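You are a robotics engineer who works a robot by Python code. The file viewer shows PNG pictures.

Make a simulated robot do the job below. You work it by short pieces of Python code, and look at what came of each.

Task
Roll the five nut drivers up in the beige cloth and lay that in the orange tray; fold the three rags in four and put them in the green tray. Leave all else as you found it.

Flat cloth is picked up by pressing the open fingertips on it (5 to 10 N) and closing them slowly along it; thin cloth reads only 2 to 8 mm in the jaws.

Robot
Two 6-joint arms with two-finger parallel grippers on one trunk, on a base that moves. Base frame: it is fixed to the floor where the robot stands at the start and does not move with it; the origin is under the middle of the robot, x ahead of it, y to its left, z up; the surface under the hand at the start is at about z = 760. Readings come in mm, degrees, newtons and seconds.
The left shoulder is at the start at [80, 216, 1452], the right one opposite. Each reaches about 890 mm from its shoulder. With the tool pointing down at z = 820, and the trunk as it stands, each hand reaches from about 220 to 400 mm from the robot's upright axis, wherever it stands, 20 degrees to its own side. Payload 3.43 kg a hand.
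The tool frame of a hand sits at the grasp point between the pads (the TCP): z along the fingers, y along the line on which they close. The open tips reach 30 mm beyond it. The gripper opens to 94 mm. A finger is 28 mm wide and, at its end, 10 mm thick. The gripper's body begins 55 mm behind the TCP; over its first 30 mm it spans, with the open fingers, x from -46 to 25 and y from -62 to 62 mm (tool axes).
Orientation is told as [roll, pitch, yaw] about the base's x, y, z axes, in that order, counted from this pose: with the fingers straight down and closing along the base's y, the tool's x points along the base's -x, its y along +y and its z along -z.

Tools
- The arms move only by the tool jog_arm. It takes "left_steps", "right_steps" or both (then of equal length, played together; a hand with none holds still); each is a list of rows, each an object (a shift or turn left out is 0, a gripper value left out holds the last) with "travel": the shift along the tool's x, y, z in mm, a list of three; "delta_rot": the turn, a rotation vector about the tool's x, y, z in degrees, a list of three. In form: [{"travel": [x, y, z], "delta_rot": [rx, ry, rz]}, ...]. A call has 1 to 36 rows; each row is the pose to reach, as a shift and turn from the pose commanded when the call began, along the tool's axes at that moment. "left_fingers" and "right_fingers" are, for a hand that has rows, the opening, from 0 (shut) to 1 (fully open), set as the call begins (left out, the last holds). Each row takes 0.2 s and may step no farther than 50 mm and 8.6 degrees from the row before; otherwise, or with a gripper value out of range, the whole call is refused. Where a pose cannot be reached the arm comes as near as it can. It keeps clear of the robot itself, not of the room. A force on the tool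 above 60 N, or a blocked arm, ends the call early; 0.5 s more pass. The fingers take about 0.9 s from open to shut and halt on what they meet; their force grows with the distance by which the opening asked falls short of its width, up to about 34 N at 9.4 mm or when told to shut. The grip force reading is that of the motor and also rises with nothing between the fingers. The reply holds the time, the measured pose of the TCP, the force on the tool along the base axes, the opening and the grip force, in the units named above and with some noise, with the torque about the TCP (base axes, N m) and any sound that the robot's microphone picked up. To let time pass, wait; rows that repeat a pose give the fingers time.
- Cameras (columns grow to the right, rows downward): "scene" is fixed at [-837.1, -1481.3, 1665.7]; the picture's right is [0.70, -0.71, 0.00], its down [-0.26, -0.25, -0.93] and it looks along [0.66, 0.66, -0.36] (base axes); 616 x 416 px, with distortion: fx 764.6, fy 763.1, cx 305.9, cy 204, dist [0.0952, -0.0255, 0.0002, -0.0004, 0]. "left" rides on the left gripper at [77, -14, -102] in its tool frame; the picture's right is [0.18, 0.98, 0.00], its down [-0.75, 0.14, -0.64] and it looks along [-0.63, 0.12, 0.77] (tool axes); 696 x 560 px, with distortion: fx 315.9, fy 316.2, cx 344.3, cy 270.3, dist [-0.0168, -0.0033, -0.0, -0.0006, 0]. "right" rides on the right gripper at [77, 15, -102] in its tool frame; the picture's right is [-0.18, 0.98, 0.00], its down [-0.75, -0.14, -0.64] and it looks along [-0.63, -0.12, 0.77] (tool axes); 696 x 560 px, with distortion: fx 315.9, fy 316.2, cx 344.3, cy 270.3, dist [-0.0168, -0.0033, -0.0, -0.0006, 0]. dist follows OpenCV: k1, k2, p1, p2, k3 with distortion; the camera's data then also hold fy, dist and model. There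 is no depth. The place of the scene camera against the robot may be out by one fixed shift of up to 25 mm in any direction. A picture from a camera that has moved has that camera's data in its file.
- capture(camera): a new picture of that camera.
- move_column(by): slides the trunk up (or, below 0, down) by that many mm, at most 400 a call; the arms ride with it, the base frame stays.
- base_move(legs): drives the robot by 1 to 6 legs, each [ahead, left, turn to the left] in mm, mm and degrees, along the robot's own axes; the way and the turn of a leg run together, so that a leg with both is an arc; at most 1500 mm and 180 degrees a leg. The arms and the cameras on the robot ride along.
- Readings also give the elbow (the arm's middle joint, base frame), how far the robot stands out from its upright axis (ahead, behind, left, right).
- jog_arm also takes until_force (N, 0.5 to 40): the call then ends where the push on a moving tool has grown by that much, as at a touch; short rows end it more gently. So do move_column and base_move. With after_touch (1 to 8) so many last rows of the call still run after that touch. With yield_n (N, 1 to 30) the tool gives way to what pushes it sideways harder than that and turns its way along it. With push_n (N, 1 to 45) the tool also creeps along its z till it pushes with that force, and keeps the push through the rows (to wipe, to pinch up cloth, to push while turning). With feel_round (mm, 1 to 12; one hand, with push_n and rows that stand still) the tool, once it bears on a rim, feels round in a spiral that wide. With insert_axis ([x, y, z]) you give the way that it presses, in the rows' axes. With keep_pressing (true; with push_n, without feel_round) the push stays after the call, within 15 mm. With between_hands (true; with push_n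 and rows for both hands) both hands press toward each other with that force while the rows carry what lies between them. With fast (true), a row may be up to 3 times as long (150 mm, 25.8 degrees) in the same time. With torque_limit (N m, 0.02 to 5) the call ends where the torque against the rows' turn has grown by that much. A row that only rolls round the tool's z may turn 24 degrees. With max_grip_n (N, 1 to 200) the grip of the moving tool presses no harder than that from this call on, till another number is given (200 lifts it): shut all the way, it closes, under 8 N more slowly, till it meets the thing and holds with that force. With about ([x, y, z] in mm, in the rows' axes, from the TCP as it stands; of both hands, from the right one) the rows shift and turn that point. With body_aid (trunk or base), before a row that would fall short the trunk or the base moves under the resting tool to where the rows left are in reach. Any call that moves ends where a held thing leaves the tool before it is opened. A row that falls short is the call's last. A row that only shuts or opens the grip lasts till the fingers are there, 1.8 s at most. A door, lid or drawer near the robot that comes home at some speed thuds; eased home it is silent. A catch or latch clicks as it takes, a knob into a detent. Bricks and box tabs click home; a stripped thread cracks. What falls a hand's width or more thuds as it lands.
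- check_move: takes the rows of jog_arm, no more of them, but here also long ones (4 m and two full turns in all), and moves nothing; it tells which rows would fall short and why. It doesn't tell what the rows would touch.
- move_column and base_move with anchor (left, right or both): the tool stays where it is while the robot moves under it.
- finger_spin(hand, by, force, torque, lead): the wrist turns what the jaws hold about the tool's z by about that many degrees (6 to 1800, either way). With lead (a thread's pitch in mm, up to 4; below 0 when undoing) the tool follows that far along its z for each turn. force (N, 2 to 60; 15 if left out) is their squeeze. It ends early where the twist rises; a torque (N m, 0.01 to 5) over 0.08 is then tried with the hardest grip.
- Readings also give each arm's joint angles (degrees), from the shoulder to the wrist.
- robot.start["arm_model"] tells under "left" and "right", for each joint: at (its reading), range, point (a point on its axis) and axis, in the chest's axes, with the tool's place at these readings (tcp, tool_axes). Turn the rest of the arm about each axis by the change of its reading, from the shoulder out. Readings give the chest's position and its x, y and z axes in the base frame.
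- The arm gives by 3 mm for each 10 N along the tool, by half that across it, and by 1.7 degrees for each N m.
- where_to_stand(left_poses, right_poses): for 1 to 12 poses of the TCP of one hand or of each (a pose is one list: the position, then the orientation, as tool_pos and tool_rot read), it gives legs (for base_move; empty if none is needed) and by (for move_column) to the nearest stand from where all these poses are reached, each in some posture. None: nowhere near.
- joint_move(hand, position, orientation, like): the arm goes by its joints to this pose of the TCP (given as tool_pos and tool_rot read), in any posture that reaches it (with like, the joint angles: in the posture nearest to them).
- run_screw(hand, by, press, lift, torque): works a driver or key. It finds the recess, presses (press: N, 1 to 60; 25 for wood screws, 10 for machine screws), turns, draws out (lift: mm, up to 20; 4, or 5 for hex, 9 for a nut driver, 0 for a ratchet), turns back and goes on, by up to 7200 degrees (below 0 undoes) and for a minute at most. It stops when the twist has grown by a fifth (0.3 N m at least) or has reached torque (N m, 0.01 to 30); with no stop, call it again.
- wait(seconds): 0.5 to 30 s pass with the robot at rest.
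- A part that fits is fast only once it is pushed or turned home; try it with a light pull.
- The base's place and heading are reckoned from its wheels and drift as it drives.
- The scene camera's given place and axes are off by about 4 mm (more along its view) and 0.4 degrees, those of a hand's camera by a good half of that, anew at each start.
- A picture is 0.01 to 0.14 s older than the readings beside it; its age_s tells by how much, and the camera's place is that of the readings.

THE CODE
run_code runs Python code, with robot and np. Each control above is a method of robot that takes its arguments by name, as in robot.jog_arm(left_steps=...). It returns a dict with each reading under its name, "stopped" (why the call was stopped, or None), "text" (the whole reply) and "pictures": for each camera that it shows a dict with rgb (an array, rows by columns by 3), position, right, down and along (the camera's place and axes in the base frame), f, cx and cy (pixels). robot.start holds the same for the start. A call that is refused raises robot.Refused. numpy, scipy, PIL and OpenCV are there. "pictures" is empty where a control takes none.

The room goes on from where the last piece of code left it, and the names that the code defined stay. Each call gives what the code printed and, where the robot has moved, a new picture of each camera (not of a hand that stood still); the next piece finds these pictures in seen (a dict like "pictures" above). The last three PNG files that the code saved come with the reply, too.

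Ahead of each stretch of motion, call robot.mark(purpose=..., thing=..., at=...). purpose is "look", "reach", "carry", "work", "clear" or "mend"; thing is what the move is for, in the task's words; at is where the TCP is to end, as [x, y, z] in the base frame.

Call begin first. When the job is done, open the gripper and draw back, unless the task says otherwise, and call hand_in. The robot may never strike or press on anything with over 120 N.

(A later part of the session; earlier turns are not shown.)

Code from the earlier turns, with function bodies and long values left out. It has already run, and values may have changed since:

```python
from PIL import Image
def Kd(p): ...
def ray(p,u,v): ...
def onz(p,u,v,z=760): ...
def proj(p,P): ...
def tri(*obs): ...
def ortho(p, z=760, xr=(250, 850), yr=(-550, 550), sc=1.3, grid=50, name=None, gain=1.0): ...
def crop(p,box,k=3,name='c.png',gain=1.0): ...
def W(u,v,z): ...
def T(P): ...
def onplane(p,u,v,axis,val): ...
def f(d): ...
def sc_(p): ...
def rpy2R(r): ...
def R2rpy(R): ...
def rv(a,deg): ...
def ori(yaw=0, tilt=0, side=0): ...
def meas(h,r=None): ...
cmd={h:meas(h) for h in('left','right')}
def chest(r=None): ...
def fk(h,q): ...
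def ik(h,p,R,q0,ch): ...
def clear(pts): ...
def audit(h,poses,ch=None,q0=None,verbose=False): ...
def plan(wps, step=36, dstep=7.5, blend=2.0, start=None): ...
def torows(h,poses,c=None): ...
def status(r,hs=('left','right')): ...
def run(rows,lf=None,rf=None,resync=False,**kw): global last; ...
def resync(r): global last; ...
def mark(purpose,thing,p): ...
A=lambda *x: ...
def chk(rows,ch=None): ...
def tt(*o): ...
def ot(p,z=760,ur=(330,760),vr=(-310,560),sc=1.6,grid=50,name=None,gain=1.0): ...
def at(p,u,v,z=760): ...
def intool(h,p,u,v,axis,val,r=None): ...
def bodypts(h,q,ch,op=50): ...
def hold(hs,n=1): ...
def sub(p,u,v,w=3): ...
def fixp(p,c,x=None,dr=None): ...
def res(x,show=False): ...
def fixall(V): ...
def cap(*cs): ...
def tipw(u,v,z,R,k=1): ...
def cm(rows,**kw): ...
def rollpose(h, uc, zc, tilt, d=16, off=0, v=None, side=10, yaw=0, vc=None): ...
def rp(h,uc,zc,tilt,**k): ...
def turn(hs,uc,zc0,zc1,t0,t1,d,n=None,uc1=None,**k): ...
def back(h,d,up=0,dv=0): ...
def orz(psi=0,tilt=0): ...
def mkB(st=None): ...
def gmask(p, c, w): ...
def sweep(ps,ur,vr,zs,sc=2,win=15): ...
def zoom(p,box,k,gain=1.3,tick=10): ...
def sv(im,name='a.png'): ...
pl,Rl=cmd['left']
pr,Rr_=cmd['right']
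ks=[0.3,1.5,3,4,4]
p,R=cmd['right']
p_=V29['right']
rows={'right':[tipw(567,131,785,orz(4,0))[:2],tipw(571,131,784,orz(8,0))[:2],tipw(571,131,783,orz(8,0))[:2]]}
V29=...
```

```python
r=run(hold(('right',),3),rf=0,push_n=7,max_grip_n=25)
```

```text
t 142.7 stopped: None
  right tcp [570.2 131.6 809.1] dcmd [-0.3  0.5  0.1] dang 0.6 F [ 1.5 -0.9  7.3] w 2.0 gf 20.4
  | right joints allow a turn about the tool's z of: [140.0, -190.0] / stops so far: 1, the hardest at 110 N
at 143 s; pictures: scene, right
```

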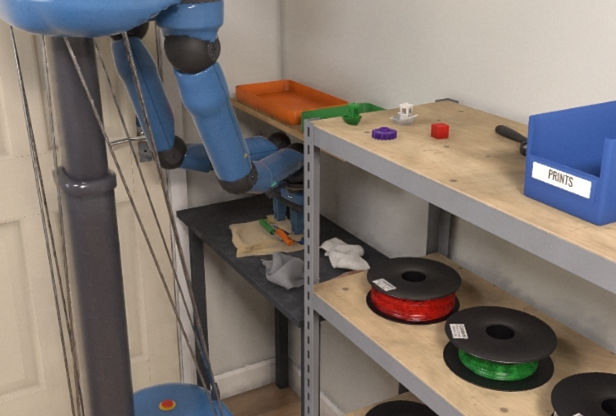

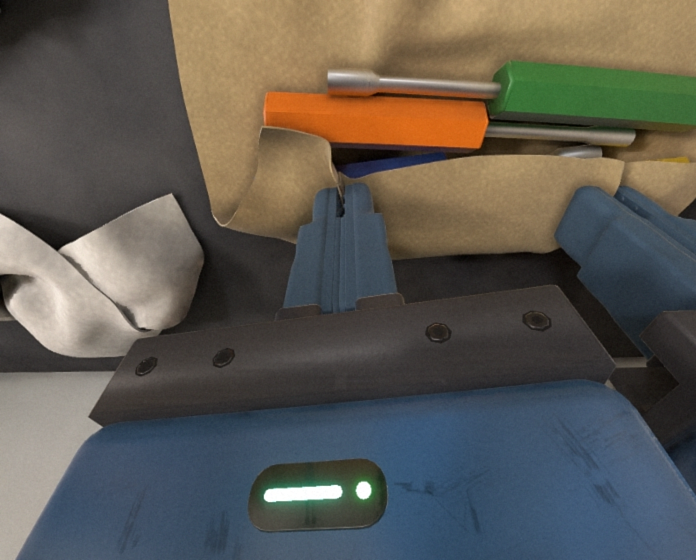

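```python
arc=[(571,797,3),(548,809,10),(526,805,20),(510,794,28)]
wp={'left':[tipw(u+4,249,z,orz(-3,t),.5) for u,z,t in arc],'right':[tipw(u-3,131,z,orz(p,t),.5) for (u,z,t),p in zip(arc,(6,3,0,-2))]}
rows=plan(wp,blend=1.3);chk(rows)
if cm(rows):
    mark('mend','draw the inner turn of the beige cloth tight',rows['left'][-1][0])
    r=run(rows,until_force=12,resync=True)
    V30=cap();crop(V30['scene'],(190,170,350,300),6,'b.png',1.3)
```

```text
left rows 10 ikerr 0.0 limit margin(deg,joint,row) (np.float64(21.5), 5, 0) maxdq 5 {'shelf': 26, 'trays': 47} qend [-11.8 -19.4   0.  110.3  -4.7 -63.4  10.2]
right rows 10 ikerr 0.0 limit margin(deg,joint,row) (np.float64(24.8), 5, 1) maxdq 6 {'shelf': 26, 'trays': 48} qend [-50.   -1.9   0.   94.5 -22.3 -75.6  54.1]
every row is in reach
t 147.2 stopped: None
  left tcp [499.7 248.5 818.1] dcmd [-0.2 -1.2 -2.4] dang 0.2 F [ 0.4 -4.6  1.6] w 2.0 gf 19.7
  right tcp [493.7 132.5 817.9] dcmd [ 0.8  1.  -2.6] dang 0.7 F [-0.1  2.4 -0.1] w 2.0 gf 21.2
  | left joints allow a turn about the tool's z of: [180.0, -160.0] / right joints allow a turn about the tool's z of: [110.0, -220.0] / stops so far: 1, the hardest at 110 N
at 147 s; pictures: scene, right, left, b.png
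```

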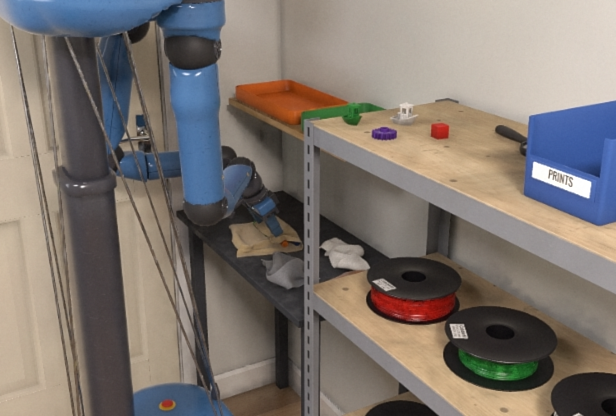

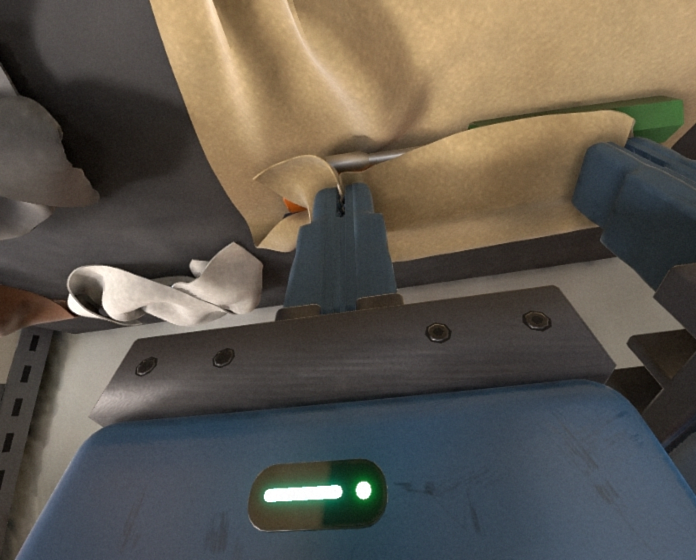

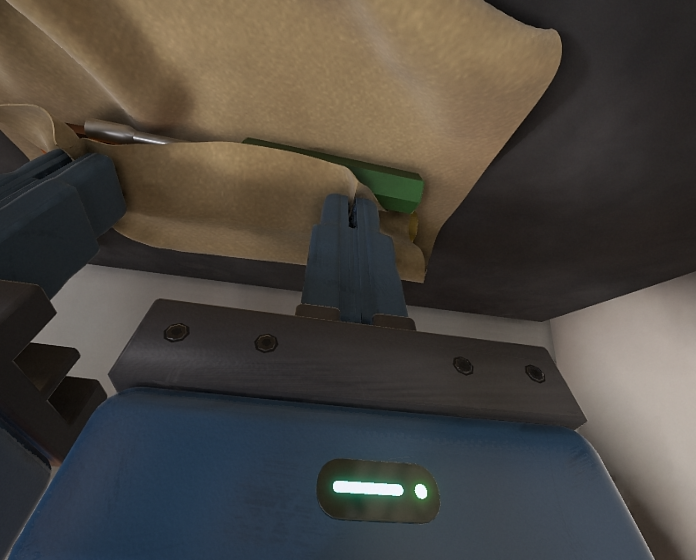

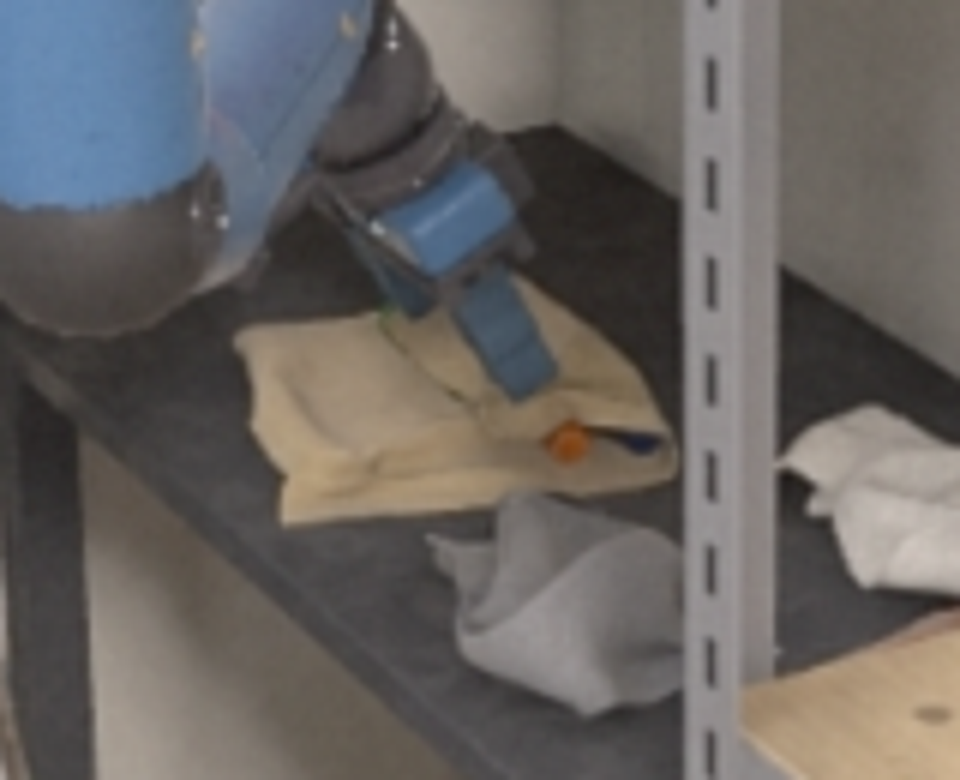

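```python
l,r_,s_=V30['left'],V30['right'],V30['scene']
print('green tip',tt((l,87,124),(r_,327,162)),'green butt',tt((l,420,196),(r_,679,120)))
print('fold ends',at(l,423,280,772),at(r_,257,246,768),at(s_,302.8,246.5,768),'blue butt',at(s_,297.5,243.7,769),'orange butt',at(s_,285,243.8,769))
print('silhouette',[at(l,*q,790) for q in[(170,250),(300,259)]],[at(r_,*q,790) for q in[(400,261),(580,232)]])
sv(np.hstack([zoom(l,(250,110,450,300),4),zoom(r_,(230,110,430,300),4)]))
```

```text
green tip (array([497.1, 126.1, 767.9]), [2.7, 2.4]) green butt (array([508.4, 284.2, 773.1]), [0.7, 0.8])
fold ends [620.8 325.4 772. ] [561.3  59.3 768. ] [549.1  66.9 768. ] blue butt [544.8  89.4 769. ] orange butt [513.7 106.8 769. ]
silhouette [array([582.4, 137.3, 790. ]), array([569.3, 224.8, 790. ])] [array([576. , 154.5, 790. ]), array([575.7, 266.2, 790. ])]
at 147 s; pictures: a.png
```

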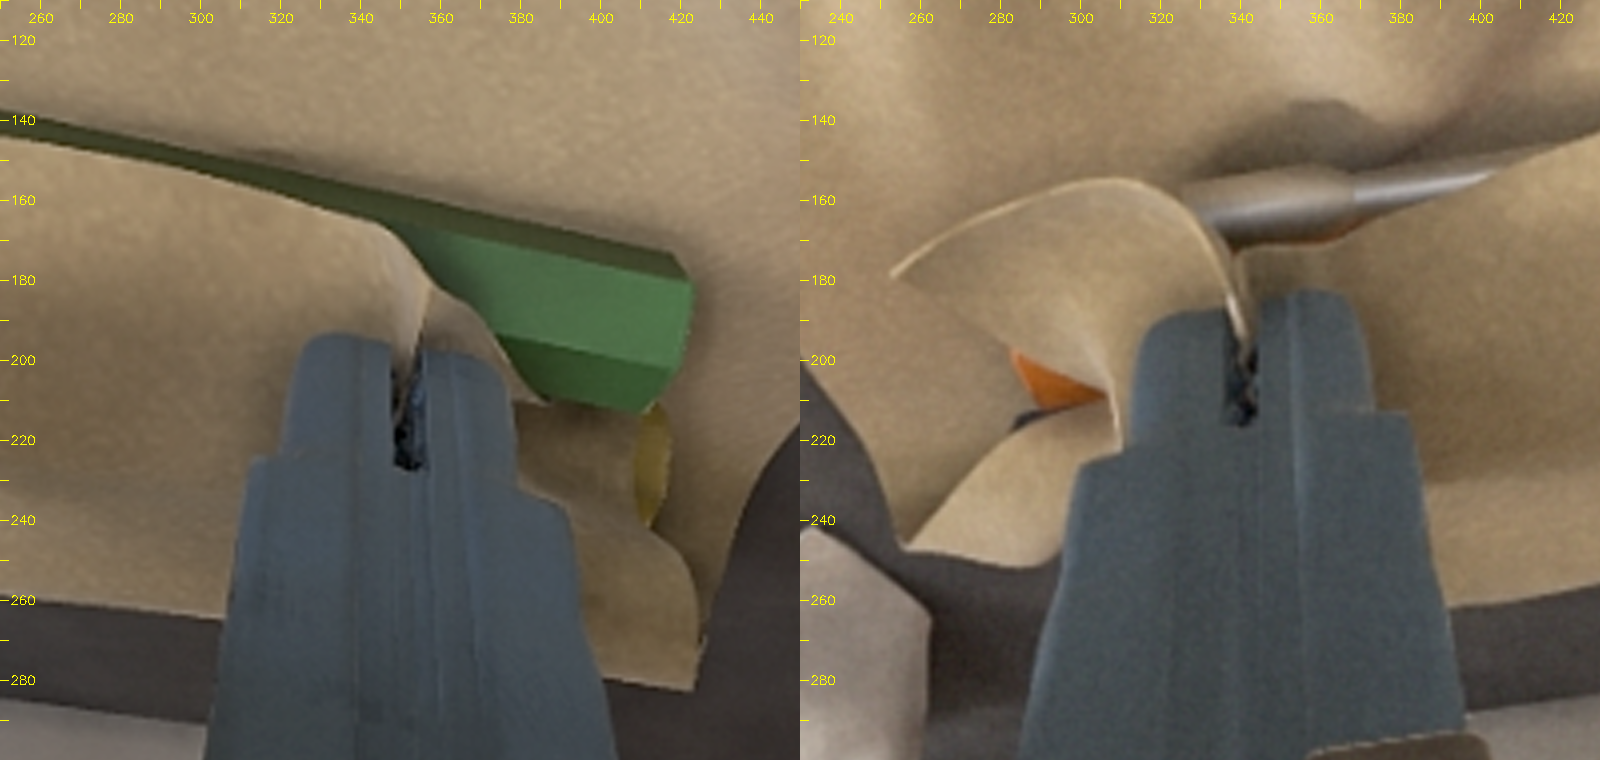

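```python
pl,Rl=cmd['left'];pr,Rr_=cmd['right']
ks=[0,0,.15,.35,.6,.85,1]
rows={'left':[(pl+A(-3,20,0)*k,Rl) for k in ks],'right':[(pr+A(-3,-17,0)*k,Rr_) for k in ks]}
if cm(rows):
    r=run(rows,lf=0,rf=0,max_grip_n=2)
    V31=cap('left','right')
    sv(np.hstack([zoom(V31['left'],(250,110,450,300),4),zoom(V31['right'],(230,110,430,300),4)]))
```

```text
every row is in reach
t 149.0 stopped: stopped in row 7 (right hand): the held thing left the tool; the commanded pose is now the measured one
  left tcp [497.  269.  817.5] dcmd [ 0.3  0.5 -0.6] dang 0.2 F [-0.7 -2.   1.1] w 1.7 gf 33.6
  right tcp [490.3 113.8 817.2] dcmd [-0.5 -1.7 -0.7] dang 0.8 F [0.6 0.6 1.3] w 0.0 gf 15.2
  | left joints allow a turn about the tool's z of: [170.0, -160.0] / right joints allow a turn about the tool's z of: [120.0, -220.0] / stops so far: 1, the hardest at 110 N / stopped in row 7 (right hand): the held thing left the tool; the commanded pose is now the measured one
at 149 s; pictures: scene, right, left, a.png
```

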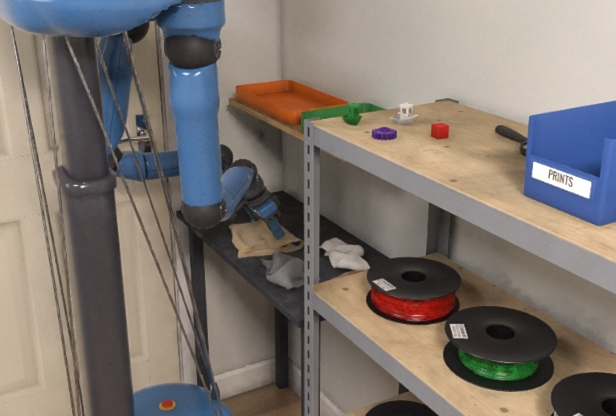

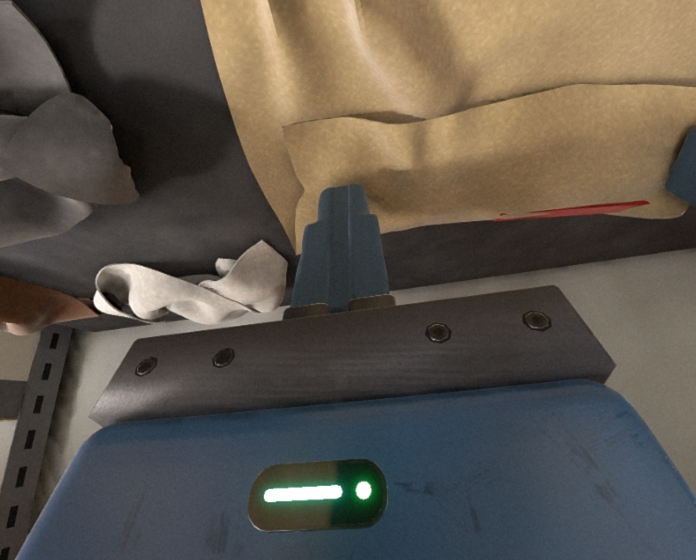

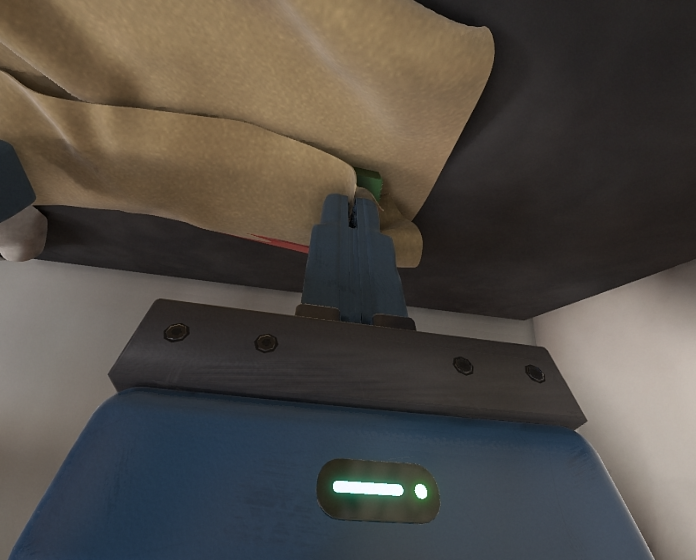

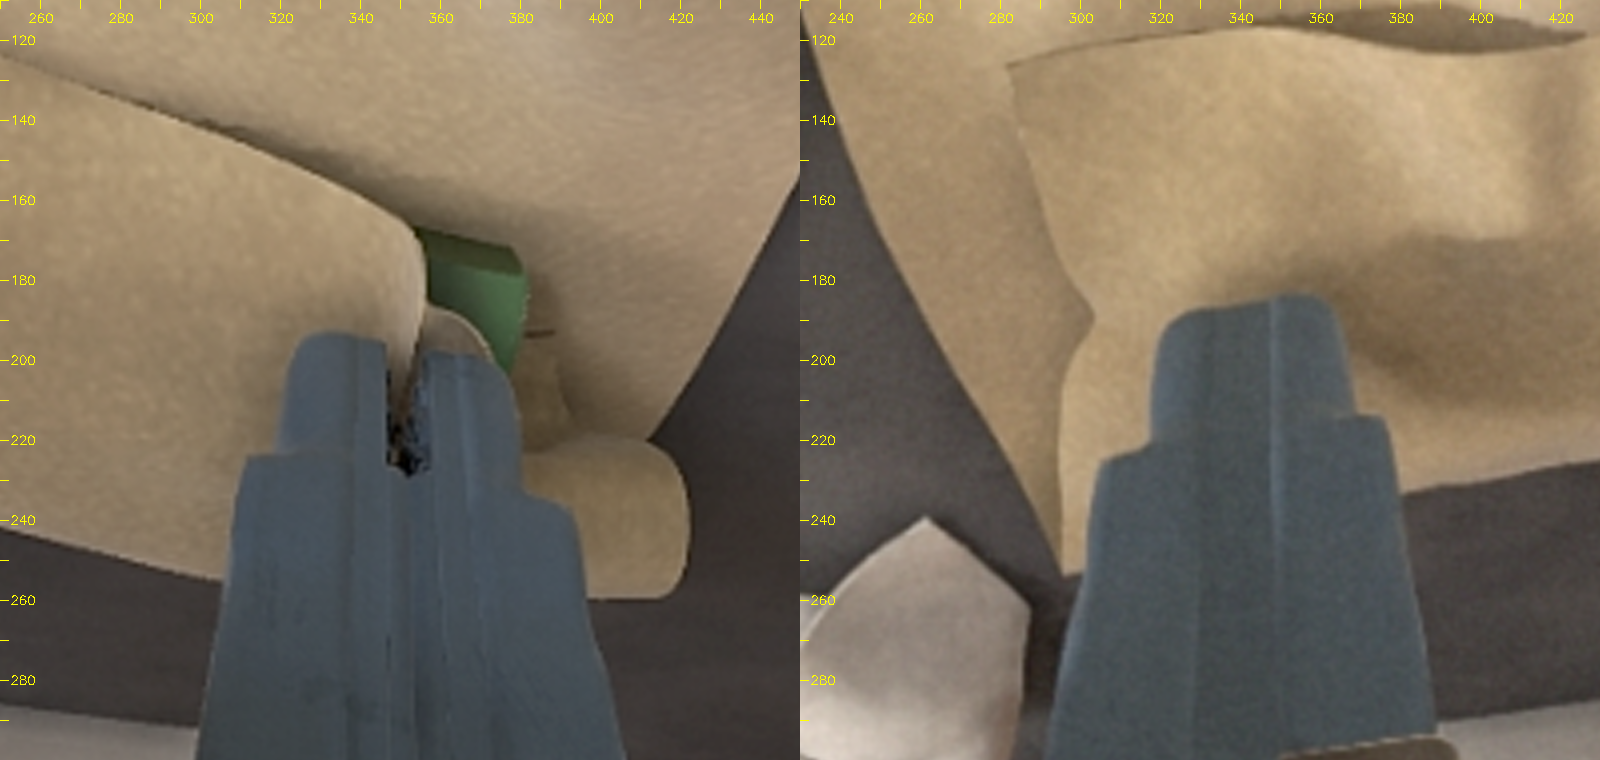

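```python
mark('clear','inner flap of the beige cloth',A(430,275,850))
r=run(hold(('left',)),lf=38,max_grip_n=200)
wp={'left':[(cmd['left'][0]+A(-6,4,22),cmd['left'][1],.7),tipw(440,278,822,orz(0,20))],'right':[(cmd['right'][0]+A(-6,0,22),cmd['right'][1],.7),tipw(430,118,822,orz(2,20))]}
rows=plan(wp,blend=1.3);chk(rows)
if cm(rows):
    r=run(rows,rf=38,max_grip_n=200)
    V32=cap();crop(V32['scene'],(190,170,350,300),6,'b.png',1.3)
    Image.fromarray(np.vstack([ot(V32['left'],765,(340,620),(40,360),2.8,20,gain=1.3),ot(V32['right'],765,(340,620),(40,360),2.8,20,gain=1.3)])).save('a.png')
```

```text
t 150.0 stopped: None
  left tcp [497.1 269.  817.4] dcmd [ 0.1  0.  -0.1] dang 0.2 F [-0.3 -1.8  1.1] w 37.7 gf 0.0
  | left joints allow a turn about the tool's z of: [170.0, -160.0] / stops so far: 1, the hardest at 110 N
left rows 5 ikerr 0.0 limit margin(deg,joint,row) (np.float64(23.7), 3, 4) maxdq 4 {} qend [ -7.8 -27.6   0.  123.3  -2.8 -75.8   8.2]
right rows 5 ikerr 0.0 limit margin(deg,joint,row) (np.float64(27.2), 5, 4) maxdq 4 {} qend [-54.6  -9.    0.  109.2 -15.7 -87.8  51.2]
every row is in reach
t 151.5 stopped: None
  left tcp [429.9 278.4 850. ] dcmd [ 0.2  0.4 -0.2] dang 0.1 F [ 1.4 -1.3  0.8] w 37.7 gf 0.1
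  right tcp [419.8 117.5 850.7] dcmd [ 0.1 -0.2  0.5] dang 0.2 F [ 1.7 -1.3 -0.4] w 38.0 gf 0.0
  | left joints allow a turn about the tool's z of: [180.0, -160.0] / right joints allow a turn about the tool's z of: [120.0, -220.0] / stops so far: 1, the hardest at 110 N
at 151 s; pictures: scene, right, left, b.png, a.png
```

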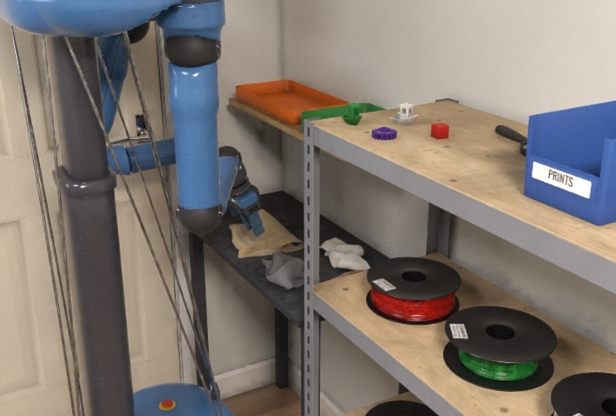

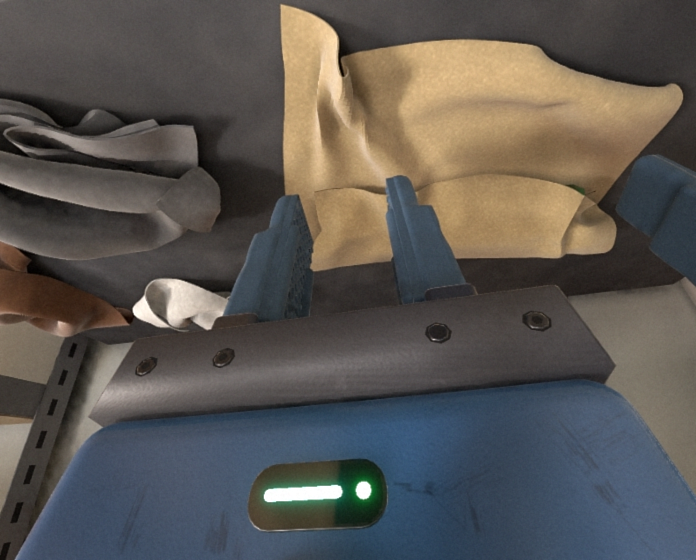

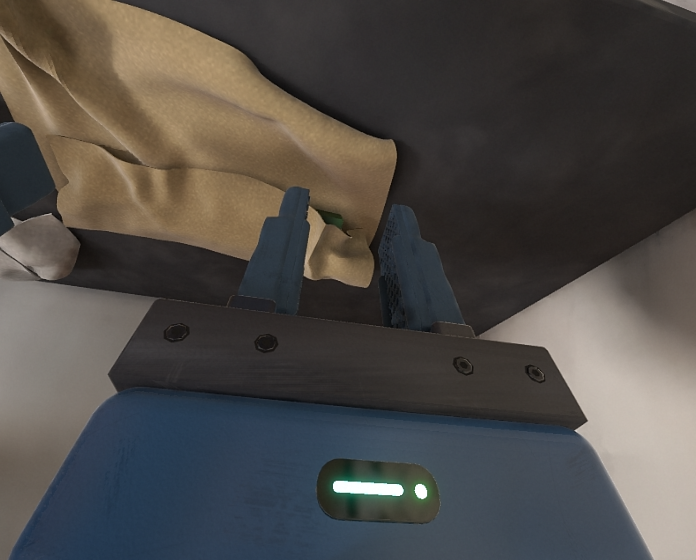

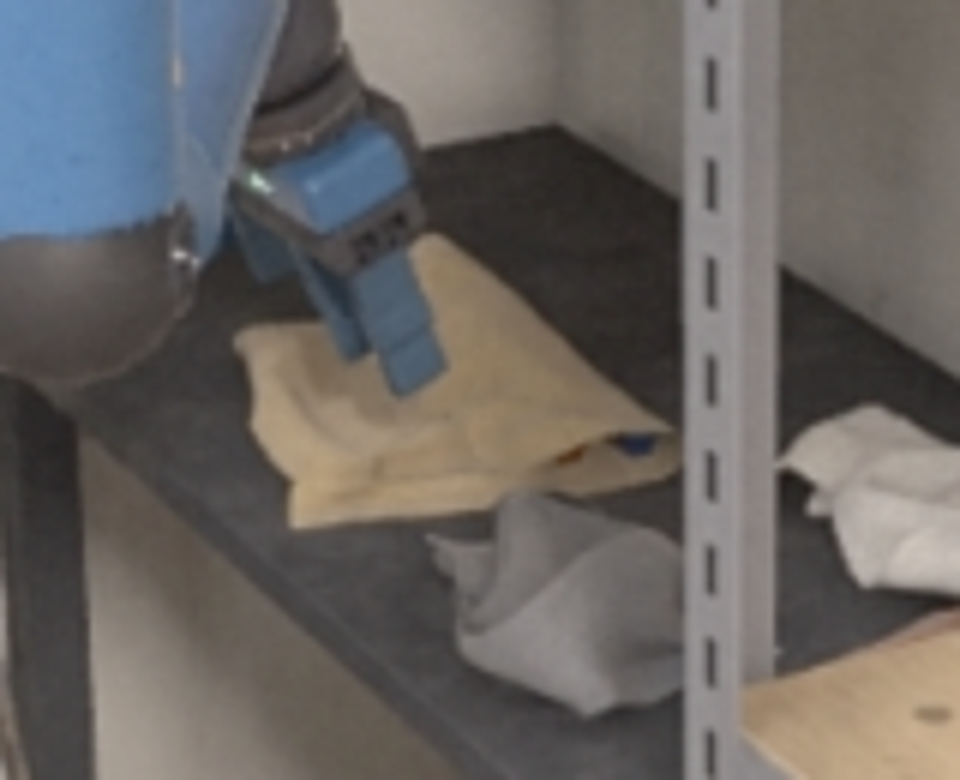

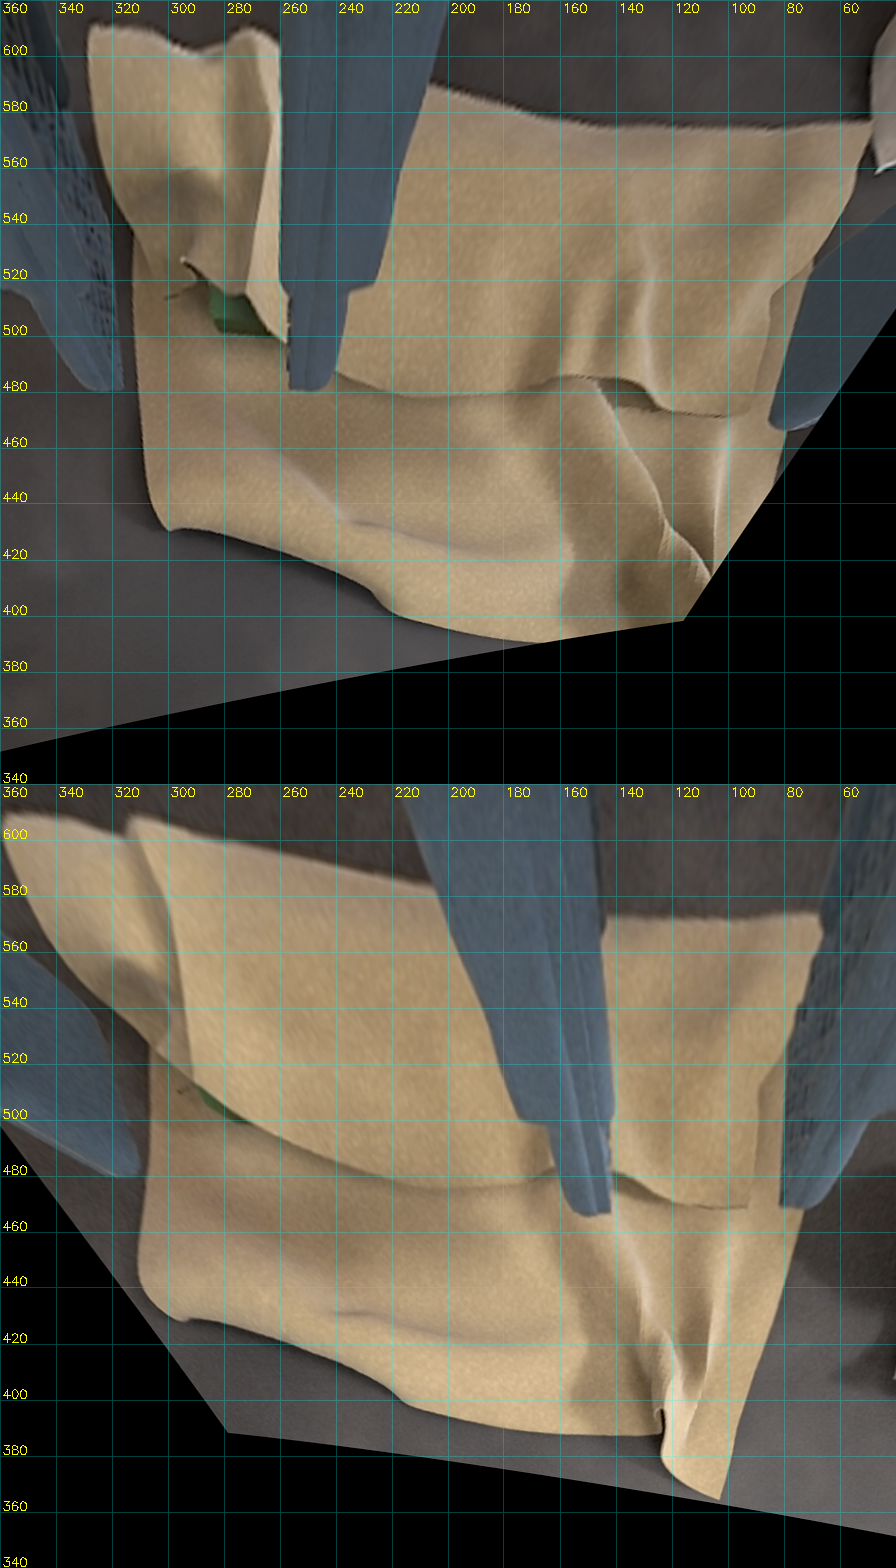

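```python
wp={'left':[tipw(440,264,785,orz(-12,20),.6),tipw(443,264,774,orz(-12,20),.4)],'right':[tipw(408,120,785,orz(6,20),.6),tipw(408,120,772,orz(6,20),.4)]}
rows=plan(wp,blend=1.2);chk(rows)
if cm(rows):
    mark('reach','near flap of the beige cloth',rows['left'][-1][0])
    r=run(rows,lf=36,rf=34)
    r=run(hold(('left','right'),6),push_n=7)
    V33=cap('left','right')
    sv(np.hstack([zoom(V33['left'],(250,110,450,300),4),zoom(V33['right'],(230,110,430,300),4)]))
```

```text
left rows 5 ikerr 0.0 limit margin(deg,joint,row) (np.float64(24.7), 3, 0) maxdq 5 {} qend [ -6.8 -26.3   0.  113.8   1.8 -67.6  -5.4]
right rows 5 ikerr 0.0 limit margin(deg,joint,row) (np.float64(28.2), 5, 0) maxdq 2 {} qend [-57.7 -11.3   0.  102.3 -15.8 -78.7  52.9]
every row is in reach
t 153.3 stopped: None
  left tcp [433.1 266.2 801.8] dcmd [ 0.1  0.  -0.4] dang 0.2 F [-0.5  0.3  0.4] w 33.1 gf 0.0
  right tcp [398.  119.4 800.5] dcmd [0.2 0.4 0.3] dang 0.2 F [ 1.2 -0.1  0.8] w 33.9 gf 0.0
  | left joints allow a turn about the tool's z of: [160.0, -170.0] / right joints allow a turn about the tool's z of: [120.0, -220.0] / stops so far: 1, the hardest at 110 N
t 154.9 stopped: None
  left tcp [435.1 265.5 796.8] dcmd [ 2.2 -0.7 -5.4] dang 0.2 F [-1.1 -0.2  2.5] w 36.0 gf 0.1
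  right tcp [400.4 119.3 793.5] dcmd [ 2.6  0.4 -6.7] dang 0.2 F [ 0.5 -1.4  4.1] w 33.9 gf 0.0
  | left joints allow a turn about the tool's z of: [160.0, -170.0] / right joints allow a turn about the tool's z of: [120.0, -220.0] / stops so far: 1, the hardest at 110 N
at 155 s; pictures: scene, right, left, a.png
```

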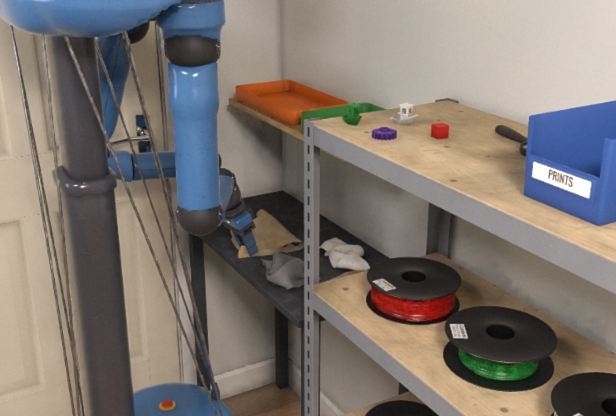

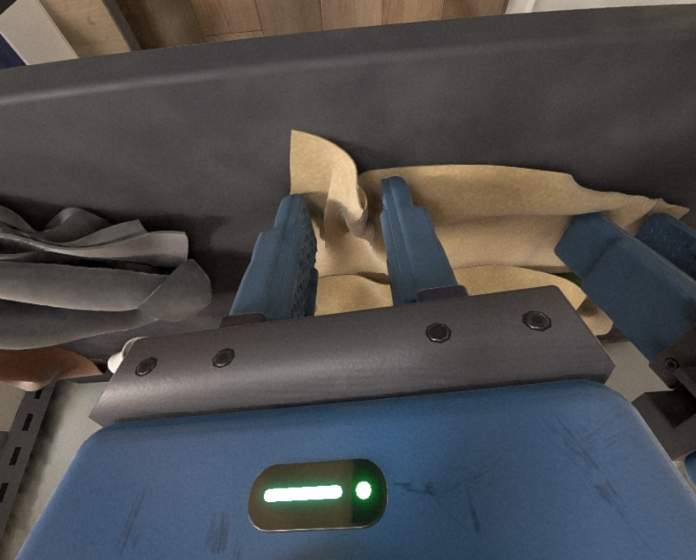

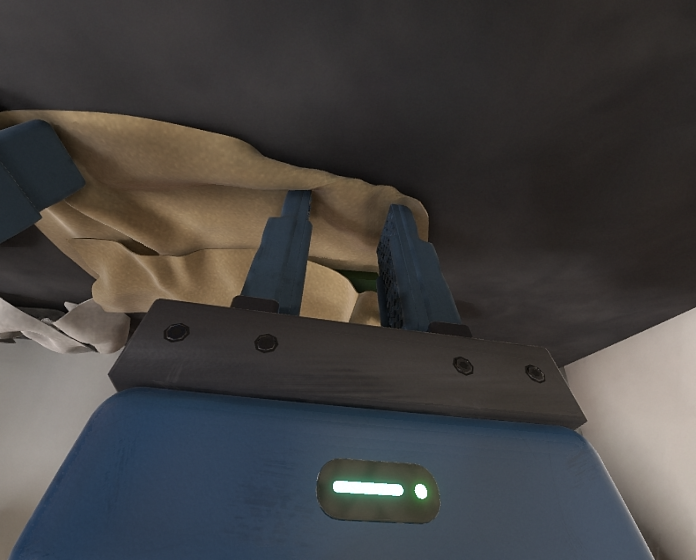

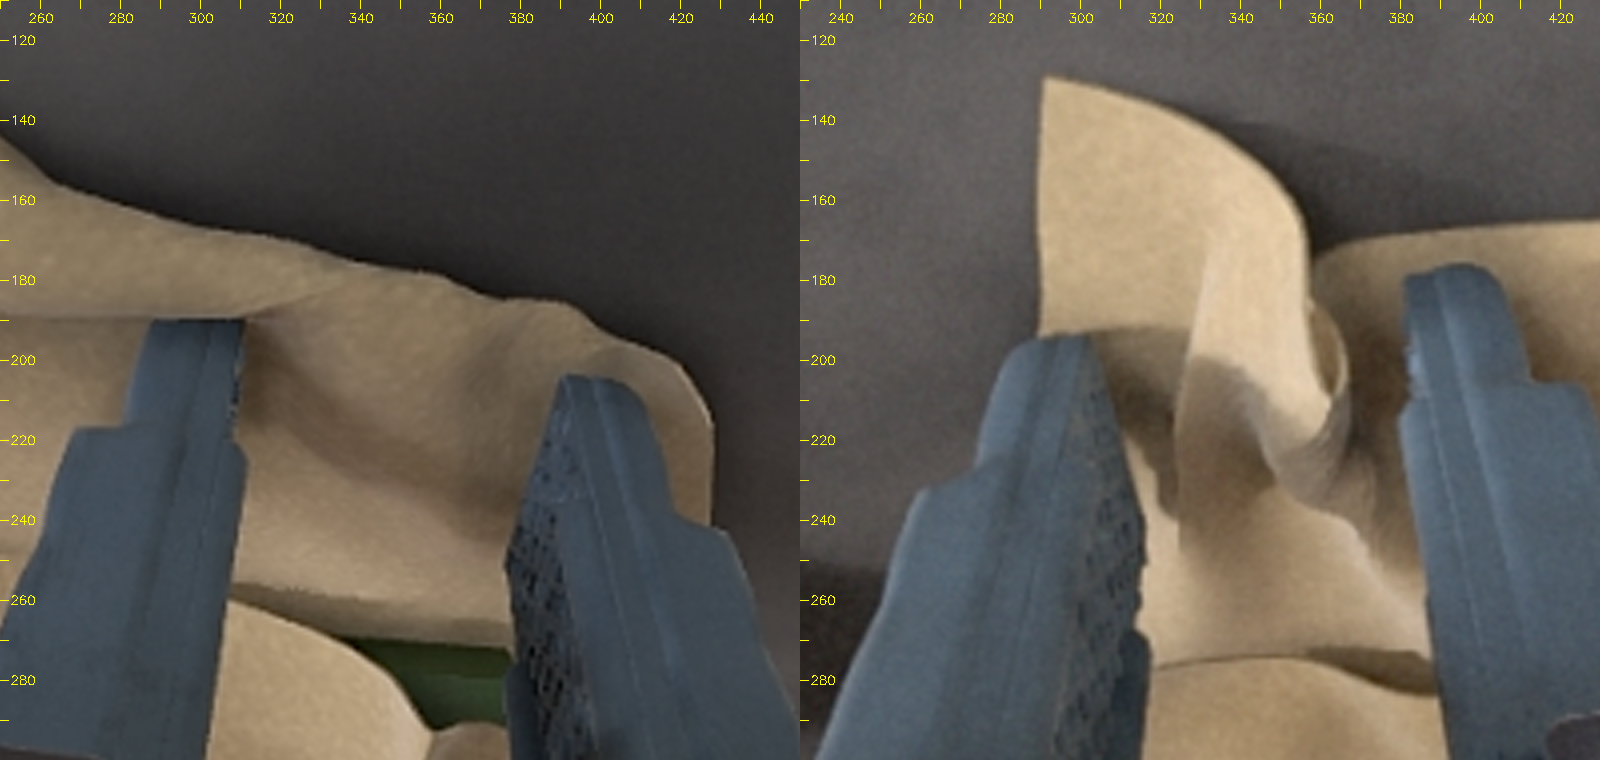

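```python
r=run(hold(('left',),3),push_n=7)
pl,Rl=cmd['left'];pr,Rr_=cmd['right']
ks=[0.5,2.5,5,7.5,9,9]
rows={'left':[(pl-Rl[:,1]*k,Rl) for k in ks],'right':[(pr,Rr_) for k in ks]}
mark('work','pinch the near flap of the beige cloth',rows['left'][-1][0])
r=run(rows,lf=0,rf=0,push_n=7,max_grip_n=25)
```

```text
t 155.7 stopped: None
  left tcp [435.2 265.2 794.8] dcmd [ 0.1 -0.3 -2. ] dang 0.1 F [-1.8 -1.1  3.9] w 36.0 gf 0.1
  | left joints allow a turn about the tool's z of: [160.0, -170.0] / stops so far: 1, the hardest at 110 N
t 158.5 stopped: None
  left tcp [434.5 257.2 794.6] dcmd [ 1.2  0.9 -0.2] dang 0.4 F [-0.2  2.5  7.2] w 2.0 gf 21.1
  right tcp [401.6 121.2 793.5] dcmd [1.3 1.9 0. ] dang 0.4 F [ 0.7 -0.2  6.7] w 2.3 gf 20.8
  | left joints allow a turn about the tool's z of: [170.0, -170.0] / right joints allow a turn about the tool's z of: [120.0, -220.0] / stops so far: 1, the hardest at 110 N
at 159 s; pictures: scene, right, left
```

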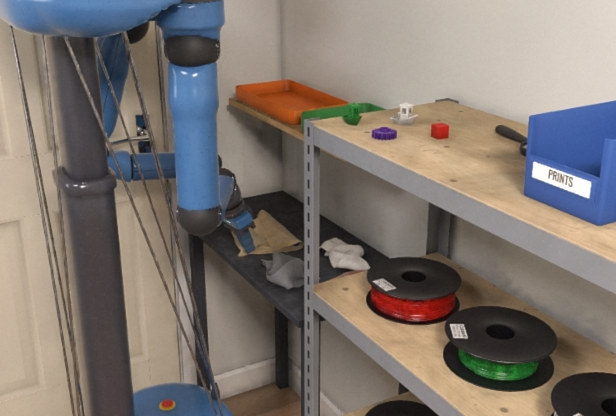

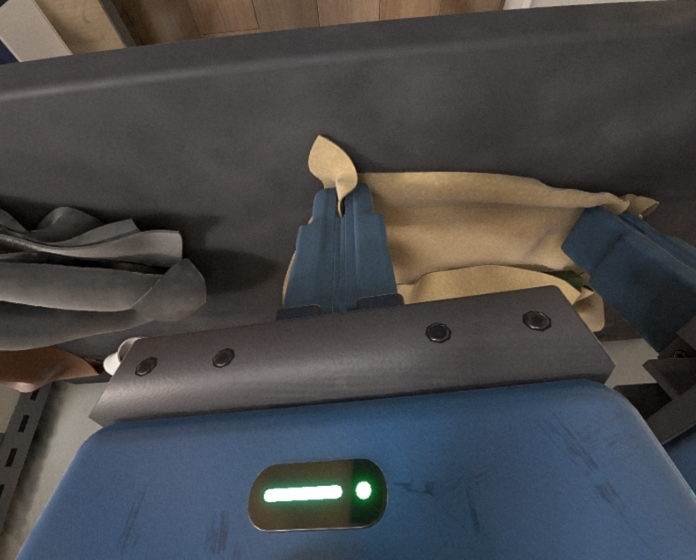

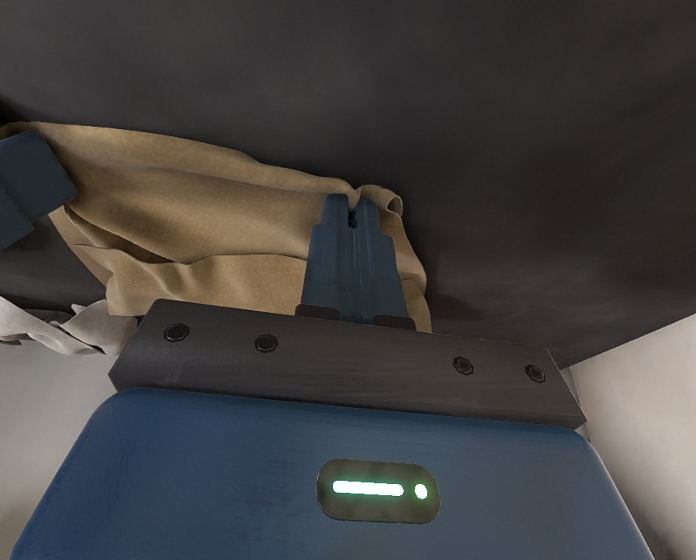

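```python
La=[(460,256,790,-10,16),(488,258,812,-7,10),(520,260,818,-4,2),(552,261,816,-2,-7),(580,262,806,-2,-14)]
Ra=[(430,121,794,5,17),(468,120,816,4,11),(518,119,819,3,2),(563,118,811,3,-7),(598,118,795,3,-12)]
wp={'left':[tipw(u,v,z,orz(p,t),.7) for u,v,z,p,t in La],'right':[tipw(u,v,z,orz(p,t),.7) for u,v,z,p,t in Ra]}
rows=plan(wp,blend=1.4);chk(rows)
if cm(rows):
    mark('work','wind the beige cloth round the nut drivers',rows['left'][-1][0])
    r=run(rows,resync=True)
    V34=cap();crop(V34['scene'],(190,170,350,300),6,'b.png',1.3)
    Image.fromarray(np.hstack([ot(V34['left'],785,(460,660),(140,350),4,20,gain=1.3),ot(V34['right'],785,(460,660),(30,240),4,20,gain=1.3)])).save('a.png')
```

```text
left rows 11 ikerr 0.0 limit margin(deg,joint,row) (np.float64(7.6), 5, 10) maxdq 8 {'shelf': 13, 'trays': 34} qend [  -5.2   17.3    0.    76.1    0.9 -107.4    3.6]
right rows 11 ikerr 0.0 limit margin(deg,joint,row) (np.float64(15.4), 5, 7) maxdq 11 {'shelf': 11, 'trays': 34, 'bwall': 57} qend [-27.9  31.7   0.   51.6   5.  -94.3  24.6]
every row is in reach
t 161.2 stopped: None
  left tcp [588.1 259.3 833.2] dcmd [ 0.9 -2.5 -1.9] dang 0.6 F [-0.5 -6.9 -0.3] w 2.0 gf 20.3
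  right tcp [604.3 118.5 822.1] dcmd [ 0.1  0.2 -2.2] dang 0.6 F [-1.3  6.9  1.1] w 2.3 gf 21.0
  | left joints allow a turn about the tool's z of: [170.0, -160.0] / right joints allow a turn about the tool's z of: [140.0, -190.0] / stops so far: 1, the hardest at 110 N
at 161 s; pictures: scene, right, left, b.png, a.png
```

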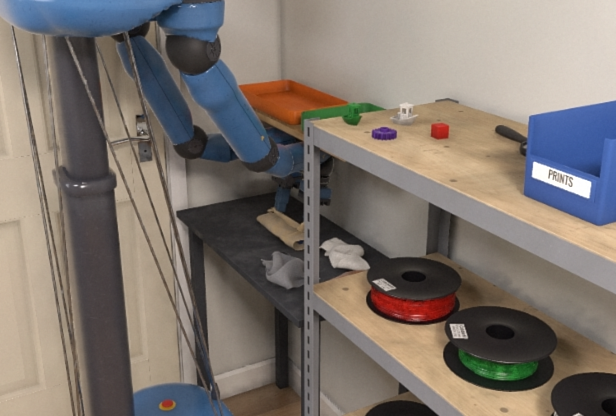

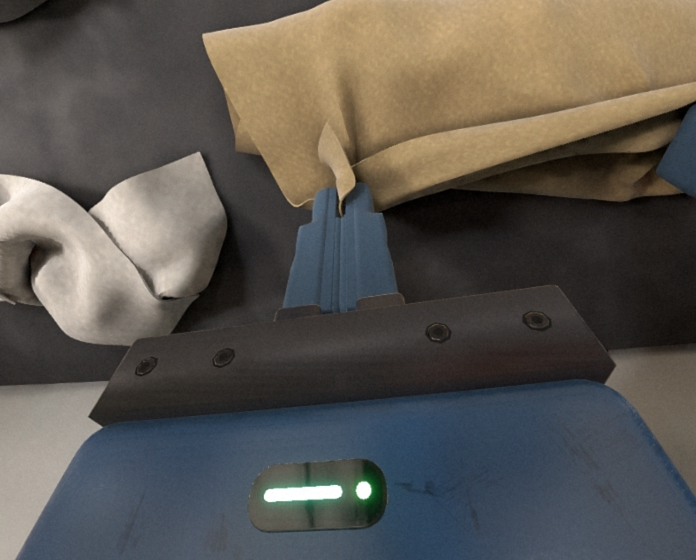

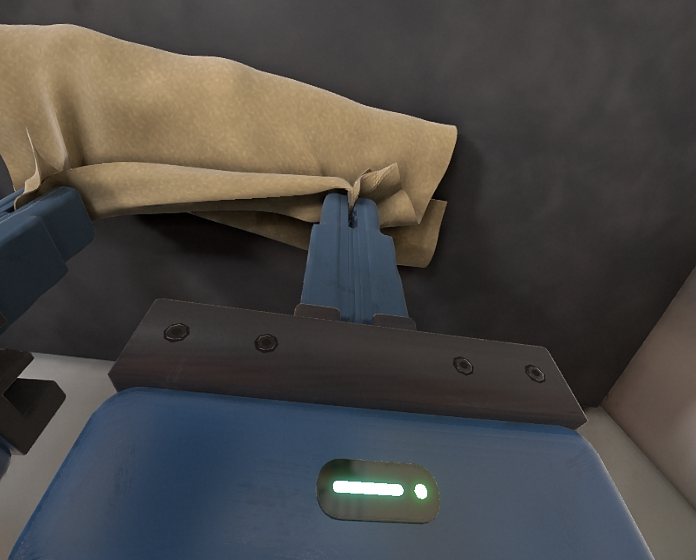

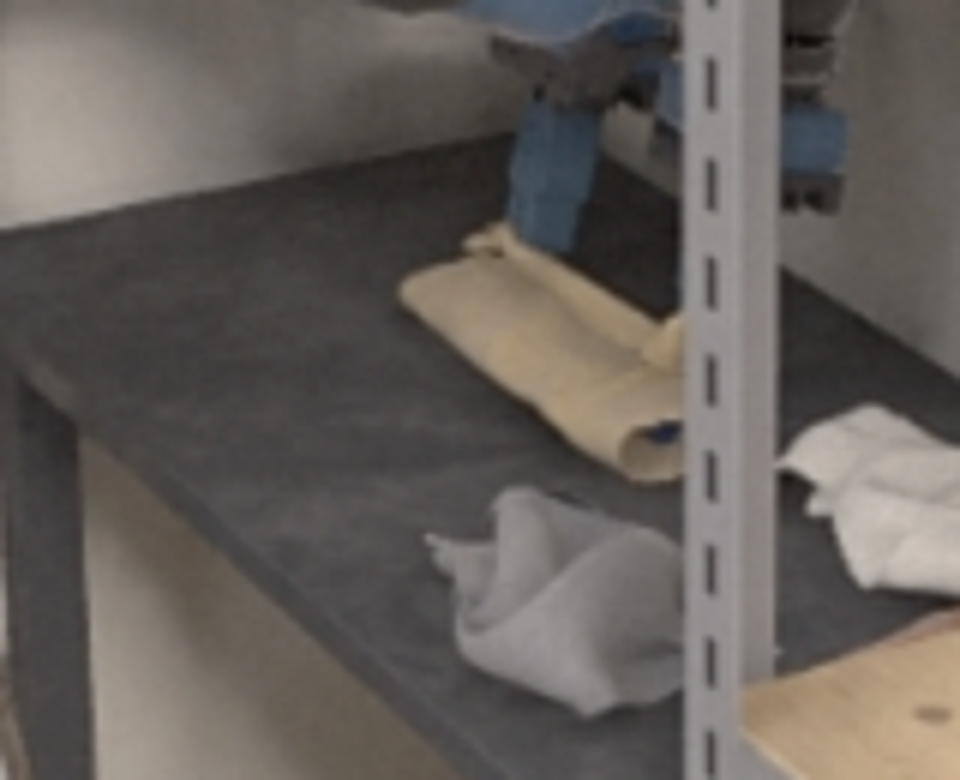

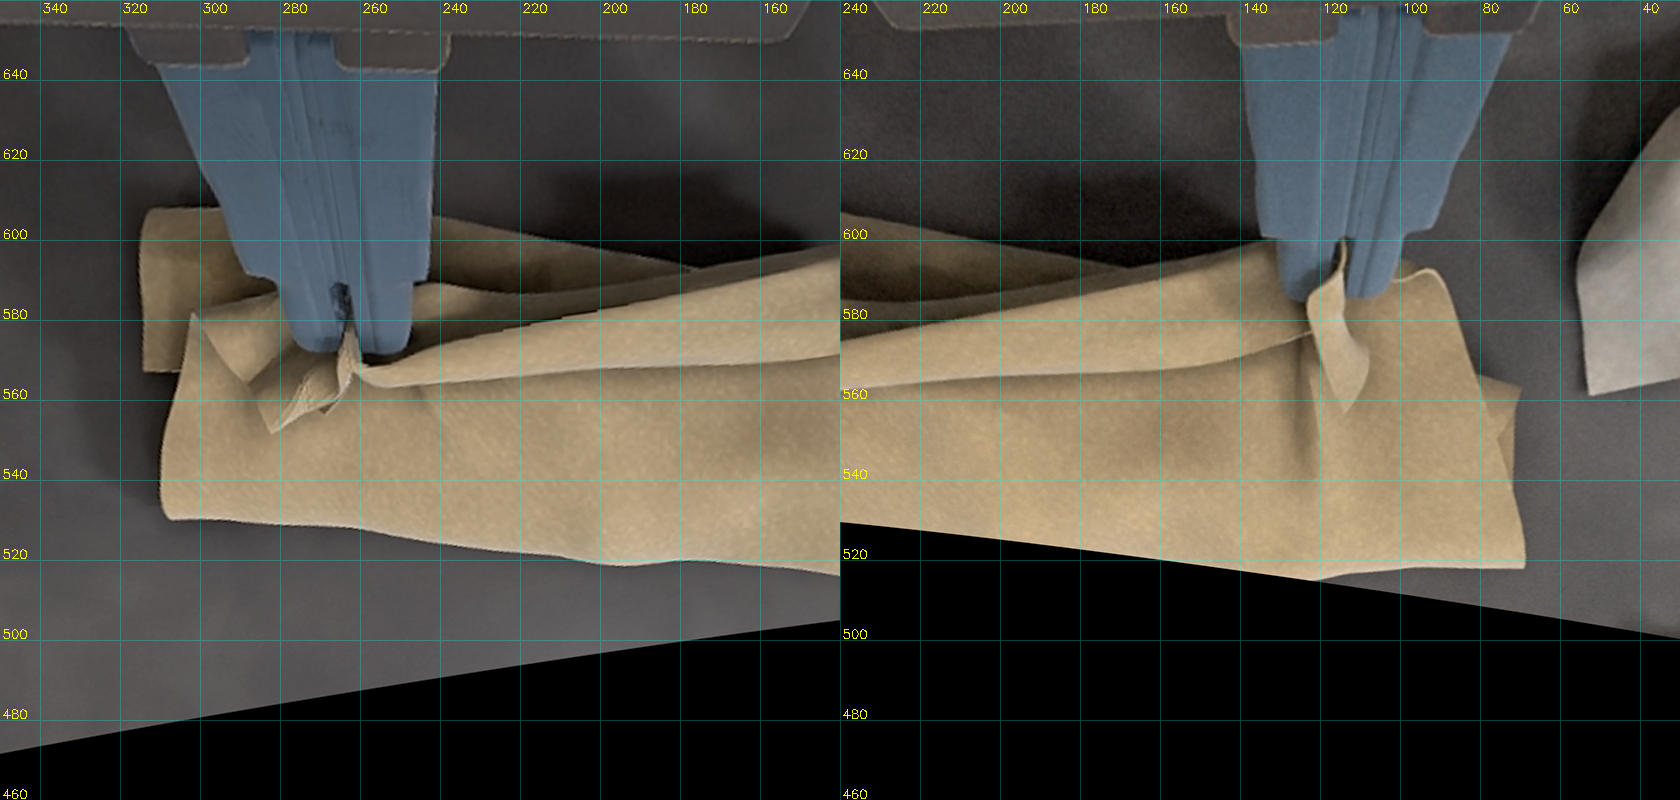

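```python
mark('clear','beige cloth',cmd['left'][0])
r=run(hold(('left','right'),2),lf=44,rf=34,max_grip_n=200)
V35=cap();crop(V35['scene'],(190,170,350,300),6,'b.png',1.3)
Image.fromarray(np.hstack([ot(V35['left'],785,(480,660),(140,350),4,20,gain=1.3),ot(V35['right'],785,(480,660),(30,240),4,20,gain=1.3)])).save('a.png')
```

```text
t 163.2 stopped: None
  left tcp [589.1 258.3 834.1] dcmd [ 1.  -1.   0.9] dang 0.3 F [-1.7 -0.7  0.9] w 44.1 gf 0.1
  right tcp [604.7 119.3 823.1] dcmd [0.4 0.7 1. ] dang 0.4 F [0.2 1.5 0.8] w 34.2 gf 0.1
  | left joints allow a turn about the tool's z of: [170.0, -160.0] / right joints allow a turn about the tool's z of: [140.0, -190.0] / stops so far: 1, the hardest at 110 N
at 163 s; pictures: scene, right, left, b.png, a.png
```

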